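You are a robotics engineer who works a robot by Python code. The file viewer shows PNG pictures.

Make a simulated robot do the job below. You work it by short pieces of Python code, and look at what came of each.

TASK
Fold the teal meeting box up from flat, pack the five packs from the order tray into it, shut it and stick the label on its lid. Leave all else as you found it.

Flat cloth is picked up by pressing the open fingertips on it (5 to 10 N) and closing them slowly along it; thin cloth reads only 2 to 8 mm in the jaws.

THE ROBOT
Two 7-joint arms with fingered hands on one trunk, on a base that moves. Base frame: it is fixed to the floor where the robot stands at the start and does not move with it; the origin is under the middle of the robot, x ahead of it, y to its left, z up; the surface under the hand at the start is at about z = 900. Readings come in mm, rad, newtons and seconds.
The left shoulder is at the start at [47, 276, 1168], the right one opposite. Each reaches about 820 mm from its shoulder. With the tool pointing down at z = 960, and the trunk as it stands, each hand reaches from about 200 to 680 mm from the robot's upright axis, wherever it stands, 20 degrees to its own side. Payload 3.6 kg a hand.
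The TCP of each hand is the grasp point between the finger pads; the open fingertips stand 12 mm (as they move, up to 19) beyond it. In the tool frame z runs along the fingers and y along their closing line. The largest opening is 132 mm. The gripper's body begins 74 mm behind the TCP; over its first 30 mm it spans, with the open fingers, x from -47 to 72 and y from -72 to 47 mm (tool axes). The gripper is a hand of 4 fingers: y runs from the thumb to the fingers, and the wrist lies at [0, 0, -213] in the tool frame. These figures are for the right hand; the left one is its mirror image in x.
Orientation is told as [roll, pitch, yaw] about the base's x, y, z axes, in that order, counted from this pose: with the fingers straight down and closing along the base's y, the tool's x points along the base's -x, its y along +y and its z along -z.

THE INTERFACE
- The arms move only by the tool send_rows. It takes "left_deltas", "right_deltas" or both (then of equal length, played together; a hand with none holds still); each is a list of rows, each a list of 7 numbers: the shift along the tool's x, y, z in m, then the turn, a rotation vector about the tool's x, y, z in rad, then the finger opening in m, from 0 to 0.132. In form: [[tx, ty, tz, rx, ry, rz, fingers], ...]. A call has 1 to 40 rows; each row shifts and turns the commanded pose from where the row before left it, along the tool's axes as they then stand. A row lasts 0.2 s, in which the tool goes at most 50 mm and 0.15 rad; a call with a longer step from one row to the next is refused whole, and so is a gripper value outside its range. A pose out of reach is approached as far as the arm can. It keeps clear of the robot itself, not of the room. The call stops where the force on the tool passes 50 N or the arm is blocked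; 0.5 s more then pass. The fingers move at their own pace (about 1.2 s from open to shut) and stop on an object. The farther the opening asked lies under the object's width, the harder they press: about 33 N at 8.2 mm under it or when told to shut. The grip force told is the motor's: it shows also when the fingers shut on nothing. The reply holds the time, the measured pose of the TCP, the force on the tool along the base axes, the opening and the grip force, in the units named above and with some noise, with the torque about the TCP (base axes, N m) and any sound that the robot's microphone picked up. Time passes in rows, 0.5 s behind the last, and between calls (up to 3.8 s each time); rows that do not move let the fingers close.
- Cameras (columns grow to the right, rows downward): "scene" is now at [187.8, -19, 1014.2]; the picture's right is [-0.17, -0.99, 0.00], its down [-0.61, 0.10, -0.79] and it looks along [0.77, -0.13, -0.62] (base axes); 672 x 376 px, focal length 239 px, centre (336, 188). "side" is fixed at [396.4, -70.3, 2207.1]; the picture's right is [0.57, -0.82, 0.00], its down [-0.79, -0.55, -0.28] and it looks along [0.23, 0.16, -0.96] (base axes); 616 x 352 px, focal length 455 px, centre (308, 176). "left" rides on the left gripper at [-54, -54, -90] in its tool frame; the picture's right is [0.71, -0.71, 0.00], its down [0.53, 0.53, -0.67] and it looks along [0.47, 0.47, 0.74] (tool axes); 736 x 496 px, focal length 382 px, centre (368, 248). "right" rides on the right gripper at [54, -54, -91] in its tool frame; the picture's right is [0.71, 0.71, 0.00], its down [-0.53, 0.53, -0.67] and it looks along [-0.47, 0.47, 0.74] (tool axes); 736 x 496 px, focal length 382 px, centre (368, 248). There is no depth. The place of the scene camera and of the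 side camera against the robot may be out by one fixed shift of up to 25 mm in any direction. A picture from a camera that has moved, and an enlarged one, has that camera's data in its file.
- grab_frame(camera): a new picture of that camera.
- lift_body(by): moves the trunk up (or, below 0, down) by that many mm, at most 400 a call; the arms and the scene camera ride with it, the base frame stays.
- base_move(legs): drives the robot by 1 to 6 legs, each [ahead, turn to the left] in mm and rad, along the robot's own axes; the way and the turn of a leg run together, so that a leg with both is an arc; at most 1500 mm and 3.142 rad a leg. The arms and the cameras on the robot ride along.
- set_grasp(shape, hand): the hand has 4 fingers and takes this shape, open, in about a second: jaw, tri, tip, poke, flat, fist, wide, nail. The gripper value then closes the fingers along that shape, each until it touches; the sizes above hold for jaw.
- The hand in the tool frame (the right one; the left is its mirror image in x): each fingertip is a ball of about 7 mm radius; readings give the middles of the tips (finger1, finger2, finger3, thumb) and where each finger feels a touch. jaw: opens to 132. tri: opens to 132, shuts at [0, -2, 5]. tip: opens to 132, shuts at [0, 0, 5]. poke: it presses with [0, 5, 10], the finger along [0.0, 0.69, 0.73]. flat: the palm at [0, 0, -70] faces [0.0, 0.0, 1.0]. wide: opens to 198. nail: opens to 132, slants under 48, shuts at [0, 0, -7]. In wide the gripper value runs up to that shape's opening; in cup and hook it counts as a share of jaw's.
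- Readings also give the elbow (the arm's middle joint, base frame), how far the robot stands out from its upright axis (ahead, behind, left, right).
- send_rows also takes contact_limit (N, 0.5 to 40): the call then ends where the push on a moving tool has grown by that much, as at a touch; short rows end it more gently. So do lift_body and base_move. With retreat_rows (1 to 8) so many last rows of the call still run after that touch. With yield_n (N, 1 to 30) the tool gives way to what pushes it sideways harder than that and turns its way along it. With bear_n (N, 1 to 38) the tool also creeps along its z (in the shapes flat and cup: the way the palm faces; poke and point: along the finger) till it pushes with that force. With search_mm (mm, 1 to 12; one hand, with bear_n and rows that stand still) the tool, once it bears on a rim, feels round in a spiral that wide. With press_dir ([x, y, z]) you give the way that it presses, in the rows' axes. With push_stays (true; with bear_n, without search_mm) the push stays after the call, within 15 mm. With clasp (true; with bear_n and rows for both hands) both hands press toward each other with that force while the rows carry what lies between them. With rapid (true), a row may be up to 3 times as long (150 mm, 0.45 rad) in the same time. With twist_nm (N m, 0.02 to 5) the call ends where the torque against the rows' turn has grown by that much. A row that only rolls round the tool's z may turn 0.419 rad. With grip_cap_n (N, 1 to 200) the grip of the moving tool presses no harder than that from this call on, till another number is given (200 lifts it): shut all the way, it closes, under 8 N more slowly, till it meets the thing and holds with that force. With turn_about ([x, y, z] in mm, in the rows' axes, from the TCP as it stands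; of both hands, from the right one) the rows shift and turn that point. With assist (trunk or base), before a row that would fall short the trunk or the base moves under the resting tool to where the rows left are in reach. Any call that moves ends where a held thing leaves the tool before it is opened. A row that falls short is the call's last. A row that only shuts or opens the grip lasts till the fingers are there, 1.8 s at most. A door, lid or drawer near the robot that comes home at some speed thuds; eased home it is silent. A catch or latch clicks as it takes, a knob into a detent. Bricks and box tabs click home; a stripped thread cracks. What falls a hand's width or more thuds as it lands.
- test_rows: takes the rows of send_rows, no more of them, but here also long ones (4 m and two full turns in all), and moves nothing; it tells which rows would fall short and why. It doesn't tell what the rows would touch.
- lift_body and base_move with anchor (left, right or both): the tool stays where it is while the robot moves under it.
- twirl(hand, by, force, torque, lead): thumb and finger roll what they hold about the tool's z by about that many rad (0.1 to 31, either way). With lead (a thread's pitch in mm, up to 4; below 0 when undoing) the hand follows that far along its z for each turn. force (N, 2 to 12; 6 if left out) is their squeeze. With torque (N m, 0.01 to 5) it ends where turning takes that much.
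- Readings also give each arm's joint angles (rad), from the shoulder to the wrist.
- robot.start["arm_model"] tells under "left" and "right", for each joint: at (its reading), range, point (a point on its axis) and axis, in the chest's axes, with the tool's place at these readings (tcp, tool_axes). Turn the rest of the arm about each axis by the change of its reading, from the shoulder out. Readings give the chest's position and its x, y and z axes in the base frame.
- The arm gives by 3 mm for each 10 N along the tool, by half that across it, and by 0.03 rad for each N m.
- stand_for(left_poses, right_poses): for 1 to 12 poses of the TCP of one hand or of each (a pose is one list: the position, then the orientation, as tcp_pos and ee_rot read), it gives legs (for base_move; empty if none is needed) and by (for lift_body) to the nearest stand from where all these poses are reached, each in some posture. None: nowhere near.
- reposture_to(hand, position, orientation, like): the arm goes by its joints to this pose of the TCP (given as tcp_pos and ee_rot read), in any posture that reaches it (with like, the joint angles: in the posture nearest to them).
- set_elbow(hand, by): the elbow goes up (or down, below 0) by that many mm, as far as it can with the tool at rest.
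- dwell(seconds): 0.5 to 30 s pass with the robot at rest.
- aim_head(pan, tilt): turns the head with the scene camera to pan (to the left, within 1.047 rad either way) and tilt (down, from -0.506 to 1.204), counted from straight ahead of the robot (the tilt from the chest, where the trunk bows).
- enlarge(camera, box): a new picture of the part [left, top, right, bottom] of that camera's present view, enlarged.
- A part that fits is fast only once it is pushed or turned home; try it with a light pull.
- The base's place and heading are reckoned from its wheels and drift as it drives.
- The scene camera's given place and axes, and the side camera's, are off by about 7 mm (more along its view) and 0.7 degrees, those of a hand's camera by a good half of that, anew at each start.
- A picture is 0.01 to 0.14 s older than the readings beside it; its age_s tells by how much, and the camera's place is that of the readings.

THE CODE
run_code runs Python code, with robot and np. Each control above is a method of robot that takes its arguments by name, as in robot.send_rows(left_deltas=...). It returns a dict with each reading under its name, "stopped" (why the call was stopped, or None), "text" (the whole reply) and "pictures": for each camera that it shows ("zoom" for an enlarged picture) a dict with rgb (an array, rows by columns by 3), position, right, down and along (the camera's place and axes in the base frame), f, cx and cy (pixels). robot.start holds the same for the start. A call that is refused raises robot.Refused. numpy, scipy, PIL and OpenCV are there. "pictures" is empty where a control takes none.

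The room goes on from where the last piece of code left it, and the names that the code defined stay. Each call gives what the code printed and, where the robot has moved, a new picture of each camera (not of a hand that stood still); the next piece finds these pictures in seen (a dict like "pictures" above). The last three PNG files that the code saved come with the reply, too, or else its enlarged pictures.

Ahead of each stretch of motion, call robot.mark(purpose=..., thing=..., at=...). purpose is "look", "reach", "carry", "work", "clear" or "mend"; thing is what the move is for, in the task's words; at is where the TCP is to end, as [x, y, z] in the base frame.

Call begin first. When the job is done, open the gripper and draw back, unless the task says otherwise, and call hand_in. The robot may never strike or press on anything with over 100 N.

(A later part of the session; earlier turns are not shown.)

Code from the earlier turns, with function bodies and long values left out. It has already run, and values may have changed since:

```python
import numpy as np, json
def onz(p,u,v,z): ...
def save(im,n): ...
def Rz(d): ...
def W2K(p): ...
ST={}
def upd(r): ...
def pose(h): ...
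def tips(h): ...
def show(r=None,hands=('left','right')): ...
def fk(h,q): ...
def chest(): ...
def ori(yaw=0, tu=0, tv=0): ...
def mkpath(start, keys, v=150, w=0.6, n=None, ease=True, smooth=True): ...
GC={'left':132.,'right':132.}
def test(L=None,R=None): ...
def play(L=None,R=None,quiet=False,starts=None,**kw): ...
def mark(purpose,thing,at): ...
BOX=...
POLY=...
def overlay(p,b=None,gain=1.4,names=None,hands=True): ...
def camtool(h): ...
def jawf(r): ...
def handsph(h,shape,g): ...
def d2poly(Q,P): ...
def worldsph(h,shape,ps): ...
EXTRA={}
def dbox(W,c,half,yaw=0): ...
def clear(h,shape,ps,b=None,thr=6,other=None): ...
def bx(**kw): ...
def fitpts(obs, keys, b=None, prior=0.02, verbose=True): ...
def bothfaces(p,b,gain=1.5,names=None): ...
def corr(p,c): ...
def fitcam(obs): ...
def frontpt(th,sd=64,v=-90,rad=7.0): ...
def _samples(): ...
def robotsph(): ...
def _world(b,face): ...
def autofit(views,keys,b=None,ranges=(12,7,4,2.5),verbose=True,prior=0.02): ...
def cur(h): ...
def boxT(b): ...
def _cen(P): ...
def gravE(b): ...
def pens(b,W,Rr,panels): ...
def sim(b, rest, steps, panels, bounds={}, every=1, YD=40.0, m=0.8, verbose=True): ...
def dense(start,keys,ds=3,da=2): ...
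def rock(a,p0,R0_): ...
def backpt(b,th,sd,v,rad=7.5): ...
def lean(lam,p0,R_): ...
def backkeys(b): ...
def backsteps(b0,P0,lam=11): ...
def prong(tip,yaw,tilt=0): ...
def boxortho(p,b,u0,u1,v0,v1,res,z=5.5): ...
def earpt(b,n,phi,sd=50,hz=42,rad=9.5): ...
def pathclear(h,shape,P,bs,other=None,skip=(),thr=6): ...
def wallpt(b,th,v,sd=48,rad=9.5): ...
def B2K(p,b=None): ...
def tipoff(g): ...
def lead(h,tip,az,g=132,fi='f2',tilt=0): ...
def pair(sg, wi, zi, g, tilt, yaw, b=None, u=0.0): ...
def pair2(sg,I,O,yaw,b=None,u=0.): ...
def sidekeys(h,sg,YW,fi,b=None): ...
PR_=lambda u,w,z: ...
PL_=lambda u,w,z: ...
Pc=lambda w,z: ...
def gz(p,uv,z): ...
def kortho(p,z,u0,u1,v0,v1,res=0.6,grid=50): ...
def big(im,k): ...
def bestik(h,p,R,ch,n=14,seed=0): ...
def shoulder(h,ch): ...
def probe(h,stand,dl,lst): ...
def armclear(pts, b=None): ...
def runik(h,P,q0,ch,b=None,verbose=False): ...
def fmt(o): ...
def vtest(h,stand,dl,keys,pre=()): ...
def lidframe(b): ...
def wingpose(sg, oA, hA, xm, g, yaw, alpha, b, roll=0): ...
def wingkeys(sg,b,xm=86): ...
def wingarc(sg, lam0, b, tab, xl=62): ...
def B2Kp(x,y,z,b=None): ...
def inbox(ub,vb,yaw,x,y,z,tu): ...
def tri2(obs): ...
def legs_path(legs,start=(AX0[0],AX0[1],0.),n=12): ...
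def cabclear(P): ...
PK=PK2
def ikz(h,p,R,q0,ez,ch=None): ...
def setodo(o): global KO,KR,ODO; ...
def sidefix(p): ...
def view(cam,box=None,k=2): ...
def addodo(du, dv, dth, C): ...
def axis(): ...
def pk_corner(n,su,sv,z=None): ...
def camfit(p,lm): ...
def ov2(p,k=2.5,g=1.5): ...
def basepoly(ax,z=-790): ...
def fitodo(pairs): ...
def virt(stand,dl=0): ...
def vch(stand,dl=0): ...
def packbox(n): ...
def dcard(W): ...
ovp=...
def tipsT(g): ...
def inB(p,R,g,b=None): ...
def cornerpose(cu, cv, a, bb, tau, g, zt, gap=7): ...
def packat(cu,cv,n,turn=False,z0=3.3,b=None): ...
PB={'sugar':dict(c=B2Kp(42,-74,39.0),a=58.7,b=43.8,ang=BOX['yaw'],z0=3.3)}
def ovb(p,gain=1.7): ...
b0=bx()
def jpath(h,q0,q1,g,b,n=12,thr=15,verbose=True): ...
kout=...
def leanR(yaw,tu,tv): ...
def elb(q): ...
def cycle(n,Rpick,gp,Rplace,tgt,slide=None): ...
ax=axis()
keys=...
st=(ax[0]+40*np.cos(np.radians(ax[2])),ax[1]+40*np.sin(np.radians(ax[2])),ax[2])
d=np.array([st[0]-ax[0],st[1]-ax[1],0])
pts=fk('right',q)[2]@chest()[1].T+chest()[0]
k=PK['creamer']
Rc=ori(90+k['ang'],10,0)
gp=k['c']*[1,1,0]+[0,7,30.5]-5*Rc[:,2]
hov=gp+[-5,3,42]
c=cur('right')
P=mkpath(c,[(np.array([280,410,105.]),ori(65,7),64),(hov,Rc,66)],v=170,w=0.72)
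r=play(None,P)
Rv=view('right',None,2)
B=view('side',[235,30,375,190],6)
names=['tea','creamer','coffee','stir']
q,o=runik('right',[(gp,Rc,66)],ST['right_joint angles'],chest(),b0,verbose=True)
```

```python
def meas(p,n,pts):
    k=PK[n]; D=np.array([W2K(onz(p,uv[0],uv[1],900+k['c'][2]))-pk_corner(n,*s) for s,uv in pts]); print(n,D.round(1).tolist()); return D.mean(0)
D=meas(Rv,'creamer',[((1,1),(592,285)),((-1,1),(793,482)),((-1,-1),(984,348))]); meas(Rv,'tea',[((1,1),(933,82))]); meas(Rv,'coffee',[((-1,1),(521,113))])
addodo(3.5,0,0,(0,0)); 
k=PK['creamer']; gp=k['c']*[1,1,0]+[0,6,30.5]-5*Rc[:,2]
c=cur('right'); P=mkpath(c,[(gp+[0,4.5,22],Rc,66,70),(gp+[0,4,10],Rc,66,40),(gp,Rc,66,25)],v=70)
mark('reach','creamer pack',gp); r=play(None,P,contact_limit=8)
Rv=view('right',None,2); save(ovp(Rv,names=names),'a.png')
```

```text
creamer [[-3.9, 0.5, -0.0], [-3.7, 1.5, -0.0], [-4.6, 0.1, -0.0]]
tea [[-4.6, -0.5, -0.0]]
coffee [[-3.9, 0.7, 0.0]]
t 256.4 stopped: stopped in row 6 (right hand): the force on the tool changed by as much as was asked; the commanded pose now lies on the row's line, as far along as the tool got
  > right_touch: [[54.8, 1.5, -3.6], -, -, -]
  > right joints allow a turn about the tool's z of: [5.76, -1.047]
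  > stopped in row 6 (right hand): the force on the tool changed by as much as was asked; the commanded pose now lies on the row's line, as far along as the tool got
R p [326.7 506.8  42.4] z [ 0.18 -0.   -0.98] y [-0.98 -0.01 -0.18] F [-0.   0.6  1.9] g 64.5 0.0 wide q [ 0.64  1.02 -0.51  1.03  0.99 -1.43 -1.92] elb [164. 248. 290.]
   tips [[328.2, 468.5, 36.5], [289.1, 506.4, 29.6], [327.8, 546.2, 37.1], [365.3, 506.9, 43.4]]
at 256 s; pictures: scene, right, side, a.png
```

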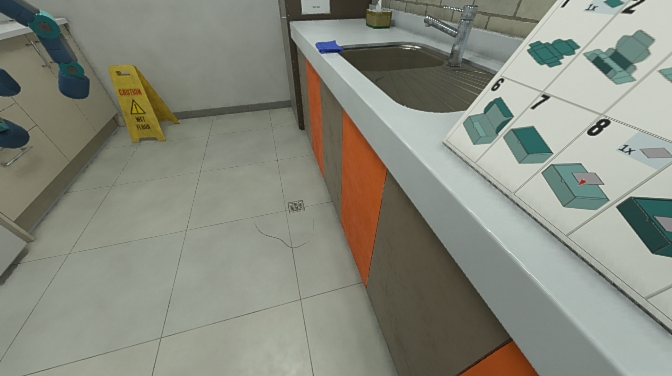

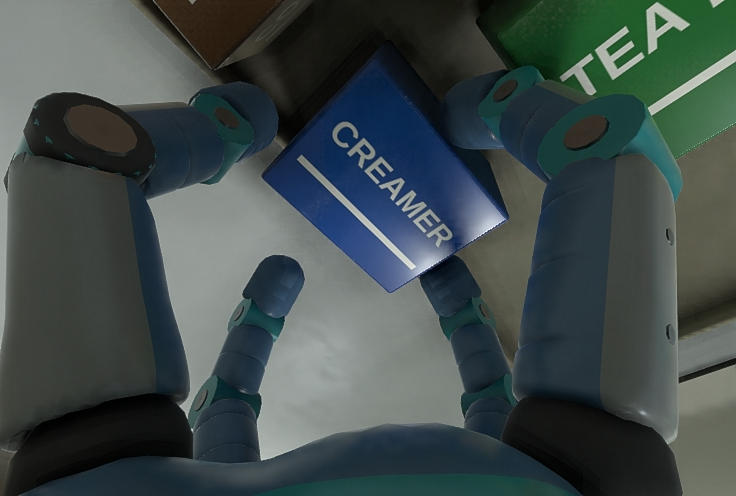

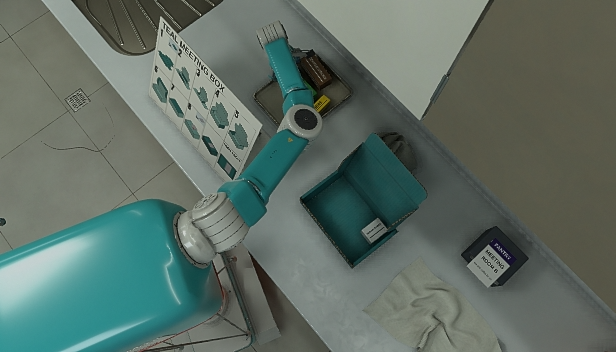

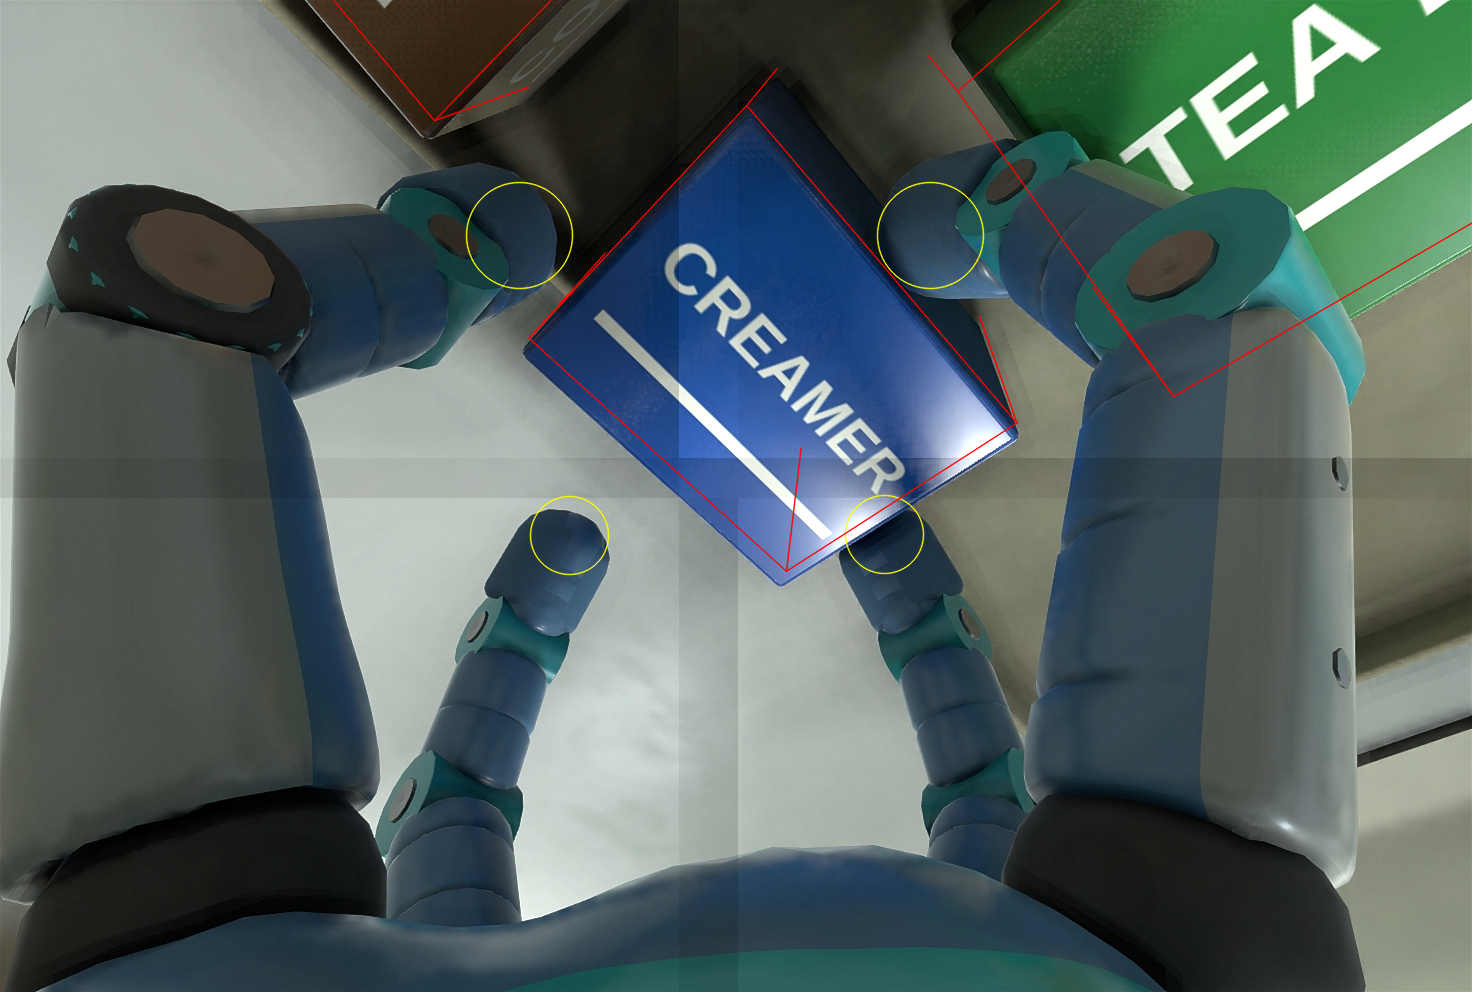

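```python
pm=pose('right')[0]; c=(pm,Rc,66); gp=k['c']*[1,1,0]+[0,4,30.5]-5*Rc[:,2]
P=[(pm+[0,-4,0.5],Rc,66),(pm+[0,-9,0],Rc,66),(gp+[0,-1,3],Rc,66),(gp+[0,1.5,0],Rc,66)]
mark('reach','creamer pack',gp); r=play(None,P,starts={'right':c})
gp=gp+[0,1.5,0]
r=play(None,[(gp,Rc,0)]*3,grip_cap_n=10,starts={'right':(gp,Rc,66)}); print(r['right_fingertips'])
Rv=view('right',None,1.5); save(ovp(Rv,names=names),'a.png')
```

```text
t 257.7 stopped: None
  > right joints allow a turn about the tool's z of: [5.76, -1.047]
R p [327.1 499.3  32.2] z [ 0.17  0.   -0.98] y [-0.98 -0.01 -0.17] F [-0.1 -0.2 -0.5] g 64.9 0.0 wide q [ 0.62  1.02 -0.51  1.03  0.99 -1.41 -1.93] elb [162. 243. 285.]
   tips [[328.6, 457.9, 28.4], [289.4, 498.9, 19.5], [328.1, 538.7, 27.0], [365.7, 499.4, 33.1]]
t 259.2 stopped: None
  > right_touch: [-, [0.0, 27.8, 6.9], [-15.9, 0.7, 5.5], [-0.1, -27.8, 5.1]]
  > right joints allow a turn about the tool's z of: [5.76, -1.047]
R p [327.  500.1  34.2] z [ 0.17  0.   -0.98] y [-0.98 -0.01 -0.17] F [ 0.4  0.6 -0.6] g 49.1 0.9 wide q [ 0.62  1.02 -0.51  1.04  0.99 -1.41 -1.92] elb [162. 243. 285.]
   tips [[327.9, 465.4, 28.6], [295.0, 499.6, 21.9], [326.6, 521.9, 29.9], [361.0, 501.0, 34.2]]
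[[34.8, 0.4, 5.5], [0.3, 33.6, 6.5], [-21.8, 0.9, 4.3], [-0.5, -33.5, 5.9]]
at 259 s; pictures: scene, right, side, a.png
```

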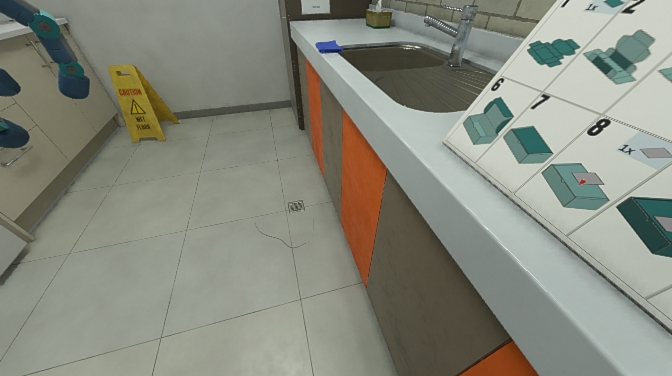

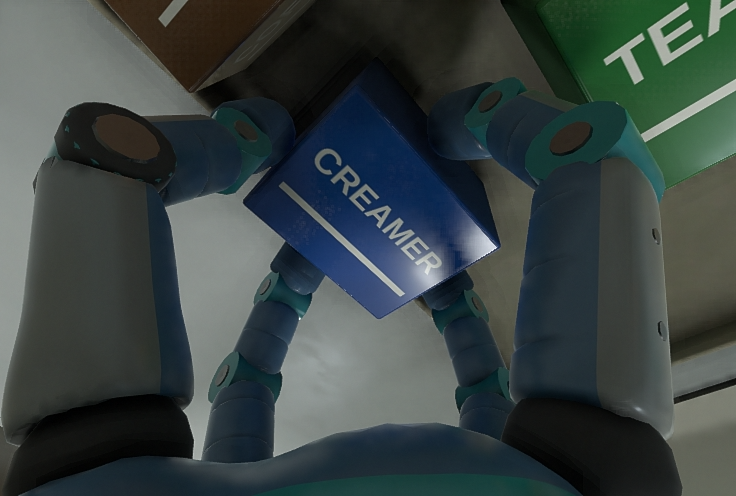

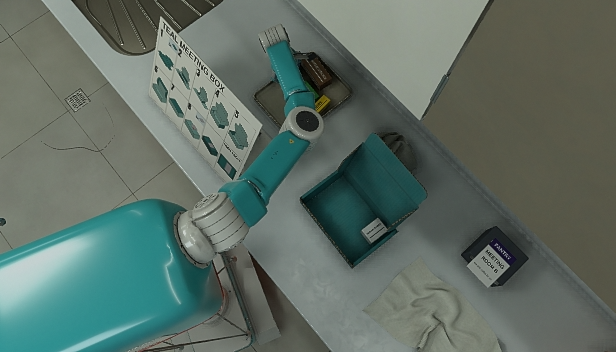

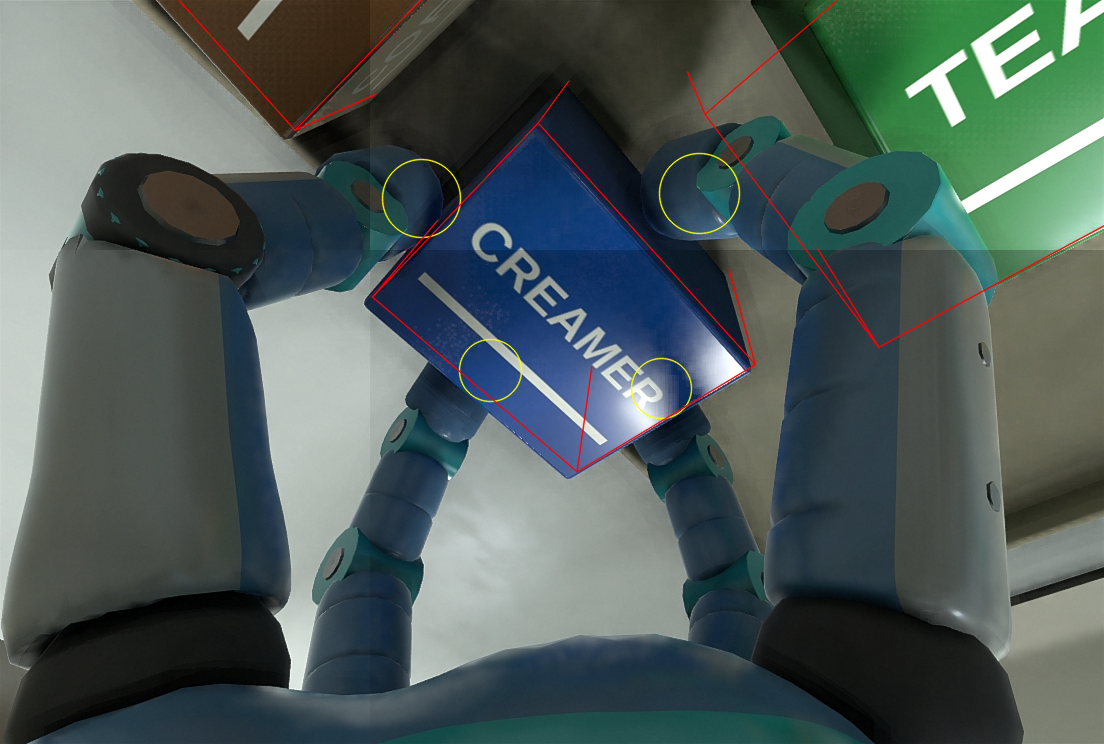

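```python
import inspect
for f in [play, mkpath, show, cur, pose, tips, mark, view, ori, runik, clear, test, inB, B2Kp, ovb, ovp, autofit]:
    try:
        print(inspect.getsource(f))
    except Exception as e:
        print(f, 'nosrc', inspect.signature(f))
print(BOX); print(EXTRA); print(PK); print(PB); print(GC); print(axis())
```

```text
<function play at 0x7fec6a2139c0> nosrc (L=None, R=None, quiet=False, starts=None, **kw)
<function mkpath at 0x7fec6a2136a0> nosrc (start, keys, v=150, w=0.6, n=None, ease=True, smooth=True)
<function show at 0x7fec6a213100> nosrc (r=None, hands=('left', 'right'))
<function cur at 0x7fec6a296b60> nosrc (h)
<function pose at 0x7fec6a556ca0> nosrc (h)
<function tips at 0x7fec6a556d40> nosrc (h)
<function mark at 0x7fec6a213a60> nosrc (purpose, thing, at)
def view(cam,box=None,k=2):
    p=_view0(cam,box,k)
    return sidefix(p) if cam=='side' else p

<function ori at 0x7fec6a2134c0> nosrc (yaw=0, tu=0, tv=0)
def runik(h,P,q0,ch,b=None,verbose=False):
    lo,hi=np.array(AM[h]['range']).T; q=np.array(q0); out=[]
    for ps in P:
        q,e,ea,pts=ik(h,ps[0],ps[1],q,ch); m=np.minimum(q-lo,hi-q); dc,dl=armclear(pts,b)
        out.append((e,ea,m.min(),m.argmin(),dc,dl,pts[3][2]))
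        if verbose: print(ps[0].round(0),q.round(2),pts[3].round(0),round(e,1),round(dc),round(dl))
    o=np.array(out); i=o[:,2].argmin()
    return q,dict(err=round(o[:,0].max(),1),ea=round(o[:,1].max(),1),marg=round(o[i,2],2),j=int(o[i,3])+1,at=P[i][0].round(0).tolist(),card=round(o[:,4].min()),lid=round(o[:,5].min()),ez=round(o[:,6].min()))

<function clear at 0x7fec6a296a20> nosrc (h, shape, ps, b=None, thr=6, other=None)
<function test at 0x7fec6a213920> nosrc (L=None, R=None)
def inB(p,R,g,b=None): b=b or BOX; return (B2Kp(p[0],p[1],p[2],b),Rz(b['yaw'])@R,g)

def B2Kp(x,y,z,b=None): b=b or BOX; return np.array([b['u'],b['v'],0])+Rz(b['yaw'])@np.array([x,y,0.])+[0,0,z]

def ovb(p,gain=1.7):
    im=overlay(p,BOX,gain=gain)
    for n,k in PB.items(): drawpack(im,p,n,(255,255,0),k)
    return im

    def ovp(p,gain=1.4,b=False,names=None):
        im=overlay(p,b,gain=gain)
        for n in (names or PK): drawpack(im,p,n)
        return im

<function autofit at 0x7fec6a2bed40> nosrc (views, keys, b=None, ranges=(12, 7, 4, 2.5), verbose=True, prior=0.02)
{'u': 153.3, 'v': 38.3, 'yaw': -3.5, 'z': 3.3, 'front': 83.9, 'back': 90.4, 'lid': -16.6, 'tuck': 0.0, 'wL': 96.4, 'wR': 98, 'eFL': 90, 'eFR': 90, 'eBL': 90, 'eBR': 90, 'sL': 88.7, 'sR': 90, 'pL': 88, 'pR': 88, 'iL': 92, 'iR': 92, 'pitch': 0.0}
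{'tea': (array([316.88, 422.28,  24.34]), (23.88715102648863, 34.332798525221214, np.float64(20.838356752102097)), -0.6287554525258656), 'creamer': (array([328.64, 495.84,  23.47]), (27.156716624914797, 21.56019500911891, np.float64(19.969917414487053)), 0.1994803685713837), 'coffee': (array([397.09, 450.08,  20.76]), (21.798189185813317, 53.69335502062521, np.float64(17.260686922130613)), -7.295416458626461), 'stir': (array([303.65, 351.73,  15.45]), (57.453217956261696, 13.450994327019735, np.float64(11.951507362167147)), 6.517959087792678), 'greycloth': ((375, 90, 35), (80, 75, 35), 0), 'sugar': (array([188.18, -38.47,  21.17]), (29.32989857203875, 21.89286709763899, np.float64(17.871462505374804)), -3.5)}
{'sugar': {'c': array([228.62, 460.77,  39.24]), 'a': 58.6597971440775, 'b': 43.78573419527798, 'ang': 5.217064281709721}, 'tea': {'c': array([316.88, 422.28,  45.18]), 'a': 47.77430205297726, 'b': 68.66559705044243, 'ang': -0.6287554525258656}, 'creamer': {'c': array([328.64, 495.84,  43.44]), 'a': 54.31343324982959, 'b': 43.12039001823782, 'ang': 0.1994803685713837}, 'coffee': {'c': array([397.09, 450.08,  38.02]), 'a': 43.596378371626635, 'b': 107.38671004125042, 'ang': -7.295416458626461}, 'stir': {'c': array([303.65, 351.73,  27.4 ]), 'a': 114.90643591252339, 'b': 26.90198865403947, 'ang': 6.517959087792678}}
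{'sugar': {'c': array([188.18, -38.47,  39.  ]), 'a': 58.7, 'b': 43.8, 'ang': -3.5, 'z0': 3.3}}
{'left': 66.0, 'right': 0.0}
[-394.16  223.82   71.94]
at 259 s; pictures: none, as the robot has not moved
```

```python
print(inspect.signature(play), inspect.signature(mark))
mark('reach','creamer pack',pose('right')[0])
r=robot.send_rows(right_deltas=[[0,0,0,0,0,0,0.0]]*2,grip_cap_n=10)
print(r['text'])
upd(r) if 'upd' in globals() else None
show()
print(tips('right'))
```

```text
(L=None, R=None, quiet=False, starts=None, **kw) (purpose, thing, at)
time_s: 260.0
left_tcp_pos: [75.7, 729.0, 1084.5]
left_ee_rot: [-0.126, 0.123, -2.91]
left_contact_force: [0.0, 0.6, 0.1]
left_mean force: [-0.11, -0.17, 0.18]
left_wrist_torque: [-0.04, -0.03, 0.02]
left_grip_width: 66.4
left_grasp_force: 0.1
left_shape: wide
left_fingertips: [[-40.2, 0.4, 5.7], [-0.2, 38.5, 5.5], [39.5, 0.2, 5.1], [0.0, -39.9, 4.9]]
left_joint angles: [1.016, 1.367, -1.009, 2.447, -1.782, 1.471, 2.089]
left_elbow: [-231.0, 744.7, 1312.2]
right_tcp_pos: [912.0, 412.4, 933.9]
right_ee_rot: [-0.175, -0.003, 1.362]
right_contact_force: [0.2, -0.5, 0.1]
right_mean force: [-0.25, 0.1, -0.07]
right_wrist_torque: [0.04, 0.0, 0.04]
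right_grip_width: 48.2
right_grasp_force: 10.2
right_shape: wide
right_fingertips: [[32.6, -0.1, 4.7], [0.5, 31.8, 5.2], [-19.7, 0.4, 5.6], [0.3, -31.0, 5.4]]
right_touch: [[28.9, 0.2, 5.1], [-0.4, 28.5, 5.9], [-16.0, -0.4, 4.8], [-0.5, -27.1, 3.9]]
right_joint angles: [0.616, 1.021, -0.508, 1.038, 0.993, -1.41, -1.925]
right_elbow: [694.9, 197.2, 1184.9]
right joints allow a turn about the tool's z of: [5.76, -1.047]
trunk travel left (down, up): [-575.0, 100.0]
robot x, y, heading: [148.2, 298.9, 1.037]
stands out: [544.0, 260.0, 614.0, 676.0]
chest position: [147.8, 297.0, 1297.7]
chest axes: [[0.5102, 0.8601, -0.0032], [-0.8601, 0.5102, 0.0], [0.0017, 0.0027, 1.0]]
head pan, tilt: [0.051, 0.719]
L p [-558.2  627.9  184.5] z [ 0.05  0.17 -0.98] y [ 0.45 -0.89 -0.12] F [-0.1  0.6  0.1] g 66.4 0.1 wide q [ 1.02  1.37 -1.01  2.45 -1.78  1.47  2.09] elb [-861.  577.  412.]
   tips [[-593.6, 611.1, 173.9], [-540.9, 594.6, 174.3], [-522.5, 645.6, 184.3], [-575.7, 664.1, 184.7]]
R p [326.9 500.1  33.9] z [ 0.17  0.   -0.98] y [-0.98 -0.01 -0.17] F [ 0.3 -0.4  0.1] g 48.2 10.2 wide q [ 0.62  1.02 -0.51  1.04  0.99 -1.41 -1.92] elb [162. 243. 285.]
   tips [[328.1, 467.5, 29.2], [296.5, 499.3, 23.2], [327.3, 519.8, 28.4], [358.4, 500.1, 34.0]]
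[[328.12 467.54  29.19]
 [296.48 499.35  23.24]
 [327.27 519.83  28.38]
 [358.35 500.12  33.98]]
at 260 s; pictures: scene, side
```

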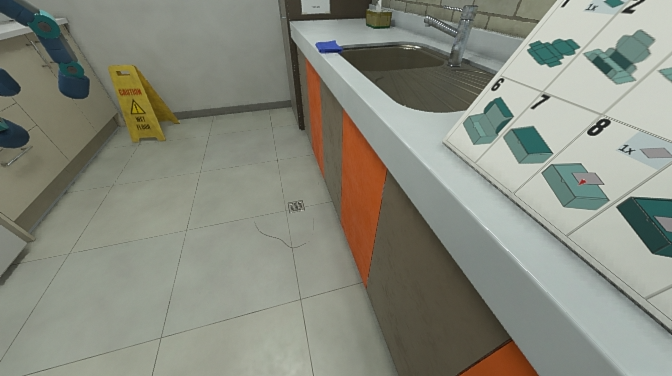

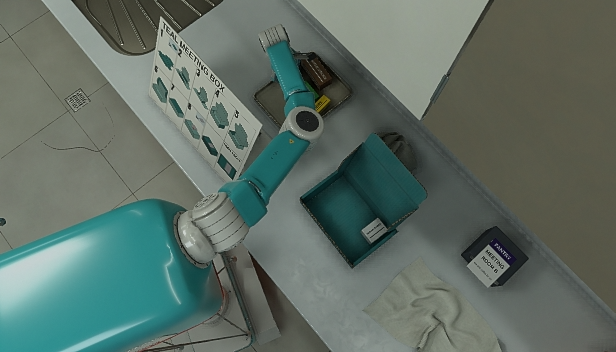

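```python
for k in ['creamer','sugar']: 
    if k=='creamer': EXTRA.pop(k,None)
c0=cur('right'); print(c0)
p0,R0=pose('right')[:2]
# pack pose in tool
pc=np.array([(296.5+358.4)/2,(467.5+519.8)/2,23.4]); off=R0.T@(pc-p0); print('off',off)
Rpl=ori(0,0,-10)
Rpack_t=R0.T@Rz(0.2)
print((Rpl@Rpack_t).round(3))
tcpB=np.array([-17,-30,23.2])-Rpl@off; print(tcpB)
for dz in (0,20,40,60,80):
    for g in (54,66):
        print(dz,g,clear('right','wide',inB(tcpB+[0,0,dz],Rpl,g),BOX,thr=14))
for tilt in (20,30,35,40):
    Rt=ori(0,0,-tilt)
    tl=Rt@np.array([0,40,5]); 
    for vy in (-3+6,-20,-43+6):
        p=np.array([-17,vy,25])-tl
        print(tilt,vy,p.round(0),clear('right','wide',inB(p,Rt,66),BOX,thr=14))
im=ovb(view('side',[285,120,440,280],6)); save(im,'a.png') if False else None
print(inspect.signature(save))
```

```text
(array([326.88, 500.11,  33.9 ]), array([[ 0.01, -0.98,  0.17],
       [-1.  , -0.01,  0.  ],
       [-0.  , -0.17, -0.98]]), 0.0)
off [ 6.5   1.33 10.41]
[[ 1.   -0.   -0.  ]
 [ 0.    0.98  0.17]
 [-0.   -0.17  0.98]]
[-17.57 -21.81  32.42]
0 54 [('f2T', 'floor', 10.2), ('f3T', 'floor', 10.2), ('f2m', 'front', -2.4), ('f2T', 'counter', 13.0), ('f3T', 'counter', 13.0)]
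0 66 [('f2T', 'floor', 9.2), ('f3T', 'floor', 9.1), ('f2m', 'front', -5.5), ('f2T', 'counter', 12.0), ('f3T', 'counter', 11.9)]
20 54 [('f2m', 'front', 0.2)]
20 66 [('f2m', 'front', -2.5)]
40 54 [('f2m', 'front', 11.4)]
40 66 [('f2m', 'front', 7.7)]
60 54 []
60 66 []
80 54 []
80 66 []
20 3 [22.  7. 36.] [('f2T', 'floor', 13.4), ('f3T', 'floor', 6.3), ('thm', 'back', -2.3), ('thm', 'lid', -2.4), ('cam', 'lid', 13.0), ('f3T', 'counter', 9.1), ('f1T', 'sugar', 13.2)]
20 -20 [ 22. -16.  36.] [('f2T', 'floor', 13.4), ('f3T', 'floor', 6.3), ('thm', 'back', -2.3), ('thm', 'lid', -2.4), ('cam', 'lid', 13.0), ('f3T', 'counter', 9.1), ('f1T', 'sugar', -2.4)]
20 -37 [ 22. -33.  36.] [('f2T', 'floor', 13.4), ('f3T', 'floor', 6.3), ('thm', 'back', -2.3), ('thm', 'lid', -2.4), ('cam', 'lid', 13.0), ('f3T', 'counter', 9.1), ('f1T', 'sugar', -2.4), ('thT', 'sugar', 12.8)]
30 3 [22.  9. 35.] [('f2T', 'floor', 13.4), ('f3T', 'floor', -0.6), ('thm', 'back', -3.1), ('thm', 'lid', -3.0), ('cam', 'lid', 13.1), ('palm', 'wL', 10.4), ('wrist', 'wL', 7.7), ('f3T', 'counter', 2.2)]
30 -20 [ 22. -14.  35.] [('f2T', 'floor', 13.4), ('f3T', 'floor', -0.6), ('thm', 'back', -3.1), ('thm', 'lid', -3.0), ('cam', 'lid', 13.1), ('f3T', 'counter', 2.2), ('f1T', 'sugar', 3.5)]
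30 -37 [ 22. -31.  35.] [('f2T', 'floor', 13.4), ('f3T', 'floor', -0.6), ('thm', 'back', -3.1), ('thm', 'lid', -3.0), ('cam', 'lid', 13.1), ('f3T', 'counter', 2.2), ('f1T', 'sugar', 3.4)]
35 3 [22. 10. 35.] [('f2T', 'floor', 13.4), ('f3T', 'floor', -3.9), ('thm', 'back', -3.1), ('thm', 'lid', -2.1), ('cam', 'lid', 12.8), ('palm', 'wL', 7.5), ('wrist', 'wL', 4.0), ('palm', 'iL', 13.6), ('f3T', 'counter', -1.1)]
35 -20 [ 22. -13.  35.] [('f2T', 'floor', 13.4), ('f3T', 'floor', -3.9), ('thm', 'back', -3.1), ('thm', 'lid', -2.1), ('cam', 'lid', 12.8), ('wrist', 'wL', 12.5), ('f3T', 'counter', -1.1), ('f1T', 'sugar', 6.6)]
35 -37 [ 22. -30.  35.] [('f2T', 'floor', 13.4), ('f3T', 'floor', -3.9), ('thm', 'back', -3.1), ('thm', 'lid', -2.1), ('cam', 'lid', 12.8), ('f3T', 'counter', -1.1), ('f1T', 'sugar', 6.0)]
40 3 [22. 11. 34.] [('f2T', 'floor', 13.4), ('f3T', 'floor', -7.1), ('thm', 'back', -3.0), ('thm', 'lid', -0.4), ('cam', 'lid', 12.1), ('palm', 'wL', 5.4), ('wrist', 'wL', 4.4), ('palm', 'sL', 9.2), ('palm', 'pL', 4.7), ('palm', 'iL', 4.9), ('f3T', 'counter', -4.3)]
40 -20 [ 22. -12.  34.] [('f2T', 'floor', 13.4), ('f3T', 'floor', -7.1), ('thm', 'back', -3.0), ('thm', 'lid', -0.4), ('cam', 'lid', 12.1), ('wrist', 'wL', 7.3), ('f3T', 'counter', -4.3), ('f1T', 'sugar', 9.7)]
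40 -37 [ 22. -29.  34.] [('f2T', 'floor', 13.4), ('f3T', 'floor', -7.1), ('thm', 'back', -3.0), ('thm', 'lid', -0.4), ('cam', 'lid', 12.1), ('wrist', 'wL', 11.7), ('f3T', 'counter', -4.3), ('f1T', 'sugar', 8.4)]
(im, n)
at 260 s; pictures: 1542_zoom.png, 1543_zoom.png, 1544_zoom.png
```

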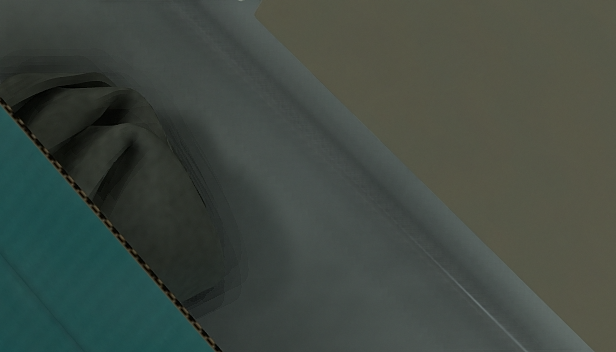

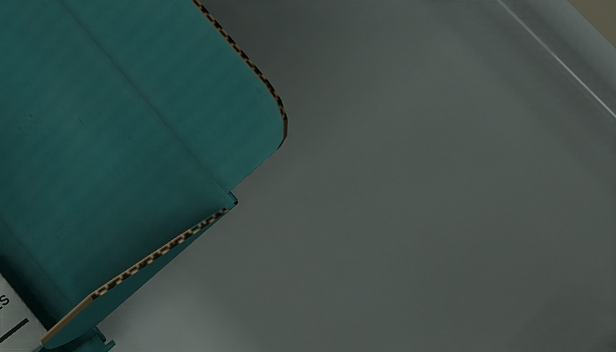

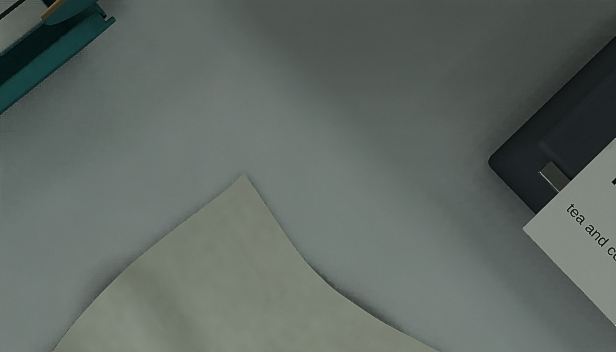

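```python
import types
used={}
for n,f in list(globals().items()):
    if isinstance(f,types.FunctionType):
        def names(c):
            s=set(c.co_names)
            for k_ in c.co_consts:
                if isinstance(k_,types.CodeType): s|=names(k_)
            return s
        for g_ in names(f.__code__):
            if g_ in globals() and not isinstance(globals()[g_],(types.FunctionType,types.ModuleType,type)):
                used.setdefault(g_,[]).append(n)
for k_,v_ in used.items(): print(k_,v_[:6])
```

```text
robot ['zoom', 'mosaic', 'test', 'play', 'mark', 'viewat']
R0 ['rpy2R', 'R2rpy', 'ori', 'oriz', 'prong', 'lead']
KO ['K2W', 'W2K', 'setodo', 'sidefix']
KR ['K2W', 'W2K', 'pose', 'show', 'chest', 'cur']
BOX ['f', 'overlay', 'clear', 'bx', 'fitpts', 'autofit']
x ['f', 'fitpts', 'fitcam', 'autofit', 'sim', 'ikz']
POLY ['f', 'boxpolys', 'clear', '_samples', 'autofit', 'pens']
TH ['f', 'clear', 'bothfaces', 'autofit', 'pens', 'sim']
SP ['f', '_world', 'autofit']
SN ['f', '_world', 'autofit']
ST ['upd', 'pose', 'tips', 'show', 'chest', 'cur']
PIC ['upd', '_view0']
AM ['fk', 'ik', 'bestik', 'runik', 'ikz']
GC ['cur', 'play']
FUL ['boxT', 'rock']
CAL ['viewat', '_view0']
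CURL ['handsph']
SPLAY ['handsph']
NAILF ['handsph']
EXTRA ['clear']
A_ ['T']
AX0 ['T']
Rm ['T']
SLOTS ['_samples']
STn ['_world']
SNn ['_world']
CEN ['gravE']
CLEN ['sim']
WT ['prong']
RL ['backsteps']
g ['inbox']
ODO ['setodo', 'addodo']
KR0 ['setodo', 'sidefix']
KO0 ['setodo', 'sidefix']
PK ['pk_corner', 'packbox', 'drawpack', 'ovp', 'packat', 'meas']
PB ['ovb']
at 260 s; pictures: none, as the robot has not moved
```

```python
Rg=pose('right')[1]; pg=pose('right')[0]
R0=np.array([[-1.,0,0],[0,1,0],[0,0,-1]])
print(np.abs(ori(90,10,0)-Rc).max())
PROT=dict(R0=R0.copy())
Rpl=ori(0,0,-10); print((Rpl@Rg.T).round(3))
tcpB=np.array([-17,-30,23.2])-Rpl@off; print(tcpB)
for dz in (0,20,40,60,80):
    for g_ in (54,66):
        print(dz,g_,clear('right','wide',inB(tcpB+[0,0,dz],Rpl,g_),BOX,thr=12))
for tilt in (20,30,35,40):
    Rt=ori(0,0,-tilt)
    tl=Rt@np.array([0,40,5]); 
    for vy in (-3+6,-20,-43+6):
        p=np.array([-10.5,vy,25])-tl
        print(tilt,vy,p.round(0),clear('right','wide',inB(p,Rt,66),BOX,thr=12))
```

```text
0.003481582191007415
[[-0.98 -0.02 -0.17]
 [ 0.02 -1.   -0.  ]
 [-0.17 -0.01  0.98]]
[-10.5  -29.5   33.68]
0 54 [('f2T', 'floor', 11.3), ('f1m', 'front', 11.3)]
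0 66 [('f2T', 'floor', 10.2), ('f1m', 'front', 8.3)]
20 54 []
20 66 []
40 54 []
40 66 []
60 54 []
60 66 []
80 54 []
80 66 []
20 3 [-10. -33.  43.] [('f1m', 'front', 9.2), ('f3T', 'sugar', 9.7)]
20 -20 [-10. -56.  43.] [('f1m', 'front', 9.2), ('thd', 'eFR', 9.7), ('thd', 'pR', 7.7), ('thd', 'iR', 5.8), ('f3T', 'sugar', -8.7)]
20 -37 [-10. -73.  43.] [('f1m', 'front', 9.2), ('thd', 'eFR', -7.2), ('thd', 'eBR', 6.3), ('thd', 'sR', -4.9), ('thm', 'pR', -8.3), ('thd', 'iR', -9.0), ('f3T', 'sugar', -8.7)]
30 3 [-10. -29.  49.] [('f1m', 'front', 10.0)]
30 -20 [-10. -52.  49.] [('f1m', 'front', 10.0), ('f3T', 'sugar', -2.3)]
30 -37 [-10. -69.  49.] [('f1m', 'front', 10.0), ('thT', 'eFR', -0.4), ('thT', 'eBR', 10.1), ('thT', 'sR', 2.4), ('thd', 'pR', -1.7), ('thT', 'iR', -3.9), ('f3T', 'sugar', -2.3)]
35 3 [-10. -27.  52.] [('f1m', 'front', 10.9)]
35 -20 [-10. -50.  52.] [('f1m', 'front', 10.3), ('f3T', 'sugar', 0.6)]
35 -37 [-10. -67.  52.] [('f1m', 'front', 10.3), ('thT', 'eFR', 4.7), ('thT', 'sR', 6.1), ('thd', 'pR', 1.7), ('thT', 'iR', -0.2), ('f3T', 'sugar', 0.6)]
40 3 [-10. -24.  55.] []
40 -20 [-10. -47.  55.] [('f1m', 'front', 10.5), ('f3T', 'sugar', 3.5)]
40 -37 [-10. -64.  55.] [('f1m', 'front', 10.5), ('thT', 'eFR', 11.0), ('thT', 'sR', 10.4), ('thT', 'pR', 5.4), ('thT', 'iR', 4.1), ('f3T', 'sugar', 3.4)]
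at 260 s; pictures: none, as the robot has not moved
```

```python
pg,Rg=pose('right')[:2]; print((Rpl@Rg.T).round(3))
T=boxT(BOX); print(T.keys() if hasattr(T,'keys') else type(T))
for n in ['front','back','sL','pL','lid','wL','tuck']:
    print(n,np.array(POLY[n]).round(1).tolist()[:8])
def rot_to(Ra,Rb,t):
    from scipy.spatial.transform import Rotation as RR
    return RR.from_rotvec(RR.from_matrix(Rb@Ra.T).as_rotvec()*t).as_matrix()@Ra
hov=inB(tcpB+[0,0,70],Rpl,0)
print(hov[0])
keys=[(pg+[0,0,35],Rc,0,80),(pg+[-6,-8,85],Rc,0),((262,340,126),ori(62,4,-2),0),((168,228,130),ori(35,0,-5),0),((117,135,128),ori(15,0,-8),0),(inB(tcpB+[-4,25,88],Rpl,0)[0],ori(0,0,-10),0),hov]
keys=[(np.array(k[0],float),)+tuple(k[1:]) for k in keys]
P=mkpath(cur('right'),keys,v=170,w=0.6)
print(len(P))
q0=np.array(ST['right_joint angles']) if 'right_joint angles' in ST else None
print(runik('right',P,q0,chest(),BOX)[1])
for ps in P:
    c_=clear('right','wide',(ps[0],ps[1],50),BOX,thr=14)
    if c_: print(ps[0].round(0),c_)
print(test(None,P))
```

```text
[[-0.01  1.    0.  ]
 [-1.   -0.01 -0.  ]
 [-0.   -0.    1.  ]]
dict_keys(['floor', 'front', 'back', 'lid', 'tuck', 'wL', 'eFL', 'eBL', 'sL', 'pL', 'iL', 'wR', 'eFR', 'eBR', 'sR', 'pR', 'iR'])
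front [[-76.5, -115.5], [-150.0, -115.5], [-150.0, -10.5], [-143.0, -8.0], [-139.5, 0.0], [-143.0, 8.0], [-150.0, 10.5], [-150.0, 115.5]]
back [[76.5, -115.5], [150.0, -115.5], [150.0, 115.5], [76.5, 115.5]]
sL [[-78.0, 118.3], [-78.0, 192.0], [78.0, 192.0], [78.0, 118.3]]
pL [[-74.0, 192.0], [-74.0, 198.3], [74.0, 198.3], [74.0, 192.0]]
lid [[150.0, -107.5], [300.0, -107.5], [300.0, 107.5], [150.0, 107.5]]
wL [[152.5, 107.5], [154.0, 118.0], [158.5, 128.0], [168.0, 139.0], [181.0, 150.0], [197.0, 161.0], [215.5, 171.5], [270.5, 171.5]]
tuck [[300.0, -102.0], [346.0, -102.0], [358.0, -98.5], [365.0, -91.0], [367.0, -82.0], [367.0, 82.0], [365.0, 91.0], [358.0, 98.5]]
[141.02   9.49 103.68]
21
{'err': np.float64(0.0), 'ea': np.float64(0.0), 'marg': np.float64(0.0), 'j': 1, 'at': [126.0, 86.0, 126.0], 'card': 25, 'lid': 56, 'ez': 285}
[327. 500.  38.] [('f1d', 'tea', -4.4), ('thd', 'coffee', 12.8)]
[327. 500.  54.] [('f1d', 'tea', 3.8)]
TEST every row is in reach
right fingertips at the last pose, as now bent (base frame): [[591.0, -16.0, 1000.0], [632.0, 5.0, 994.0], [642.0, -31.0, 1000.0], [615.0, -55.0, 1005.0]]
{'stopped': None, 'text': 'every row is in reach\nright fingertips at the last pose, as now bent (base frame): [[591.0, -16.0, 1000.0], [632.0, 5.0, 994.0], [642.0, -31.0, 1000.0], [615.0, -55.0, 1005.0]]', 'every row is in reach': '', 'right fingertips at the last pose, as now bent (base frame)': [[591.0, -16.0, 1000.0], [632.0, 5.0, 994.0], [642.0, -31.0, 1000.0], [615.0, -55.0, 1005.0]], 'pictures': {}}
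at 260 s; pictures: scene, side
```

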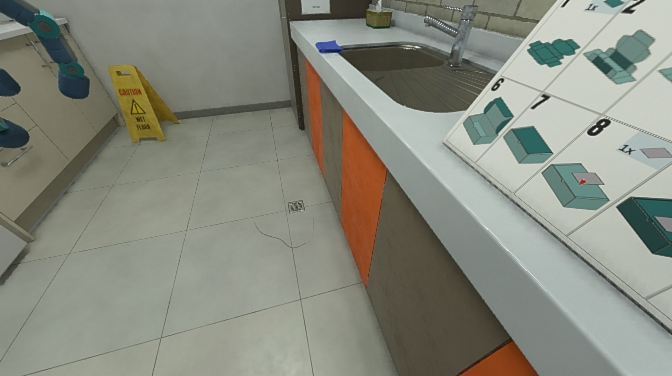

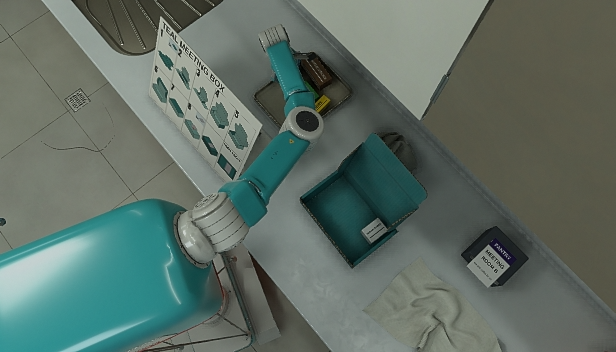

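```python
mark('carry','creamer pack',hov[0])
r=play(None,P,grip_cap_n=10)
p_=view('right',None,2); im=ovb(p_); save(im,'a.png')
```

```text
t 264.8 stopped: None
  > right_touch: [[29.5, -0.5, 4.7], [0.0, 27.8, 6.0], [-15.9, -0.1, 5.0], [-0.9, -26.6, 4.0]]
  > right joints allow a turn about the tool's z of: [3.665, -2.269]
R p [139.6  11.2 104.1] z [-0.01 -0.17 -0.99] y [ 0.06  0.98 -0.17] F [ 0.7 -0.5 -0.2] g 48.2 9.8 wide q [-1.13  0.6   0.92  2.29  1.1  -1.76 -0.66] elb [ -66. -154.  310.]
   tips [[107.0, 12.3, 99.6], [141.0, 41.6, 93.5], [159.2, 9.4, 98.5], [137.4, -20.2, 104.1]]
at 265 s; pictures: scene, right, side, a.png
```

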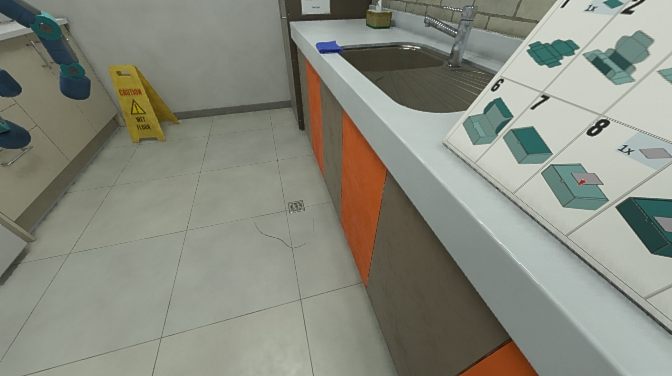

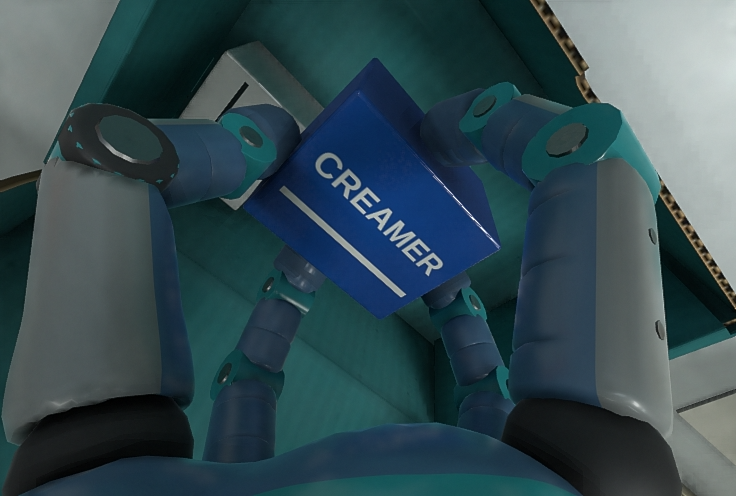

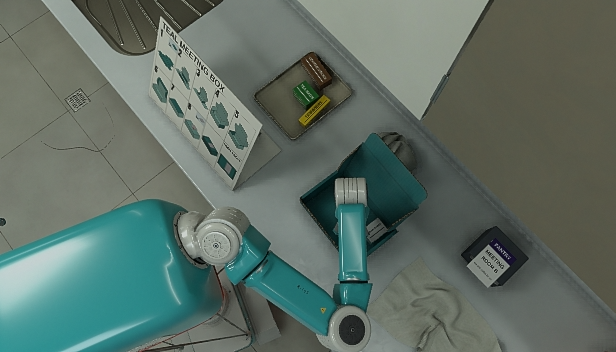

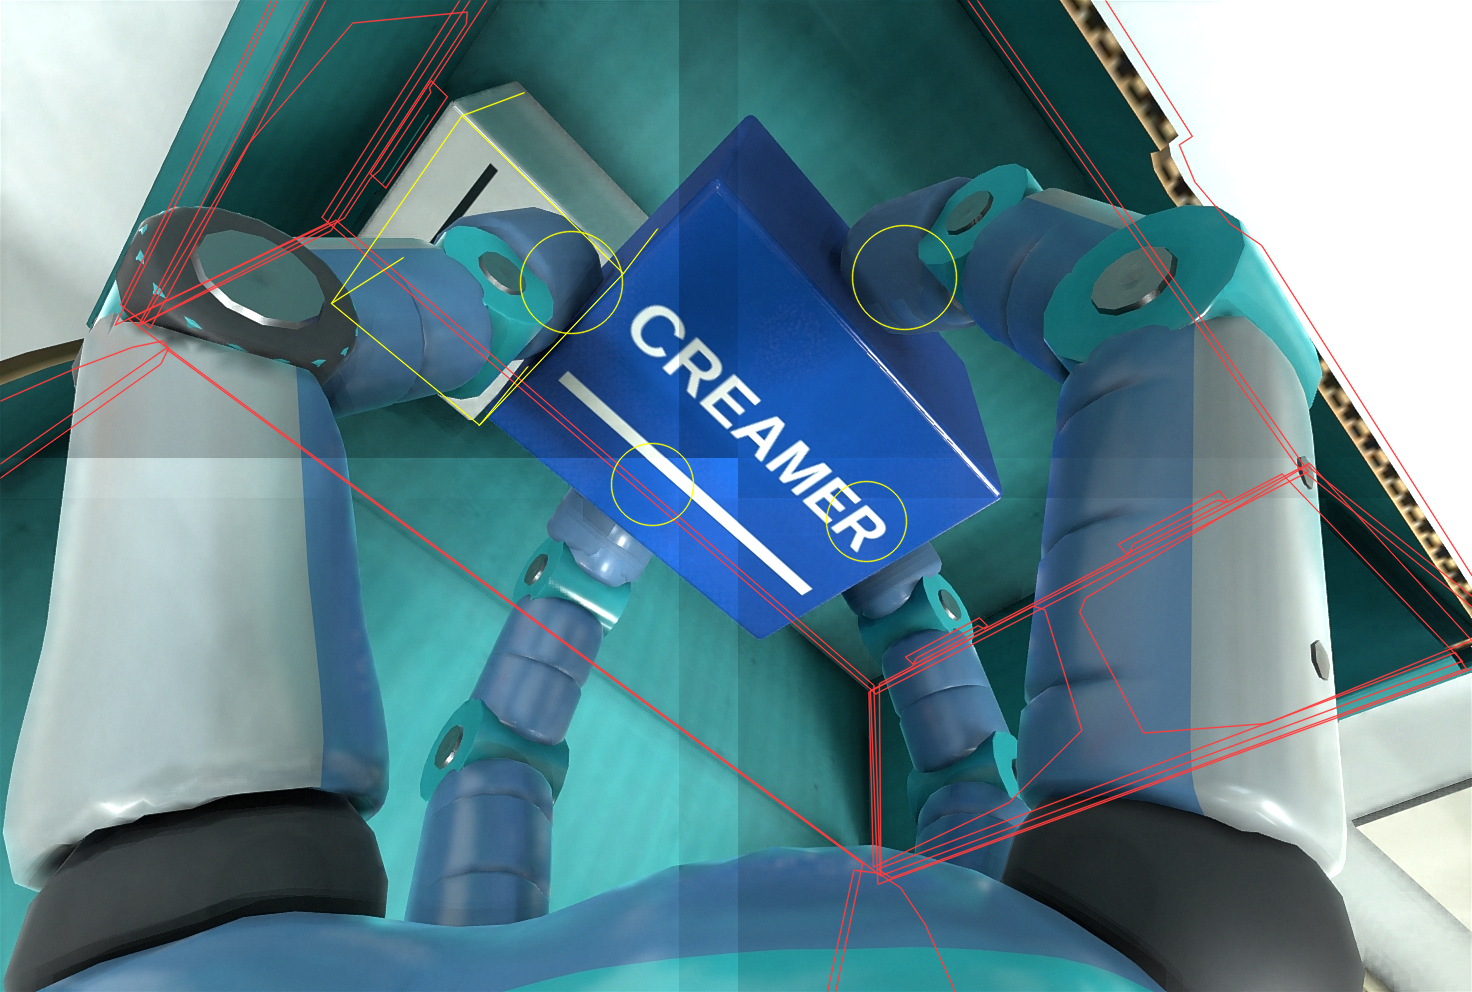

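```python
ps_=view('side',[285,120,440,280],6)
bb=autofit([p_],['u','v','yaw','front'],dict(BOX),verbose=True)
print({k:round(bb[k],1) for k in ['u','v','yaw','front']})
save(overlay(p_,bb,gain=1.4),'a.png'); save(overlay(ps_,bb,gain=1.7),'b.png')
```

```text
{'u': (145.9, 2.2), 'v': (40.6, 1.5), 'yaw': (-3.3, 1.0), 'front': (87.2, 11.3)} n 25 med 0.18
{'u': 145.9, 'v': 40.6, 'yaw': -3.3, 'front': 87.2}
at 265 s; pictures: a.png, b.png
```

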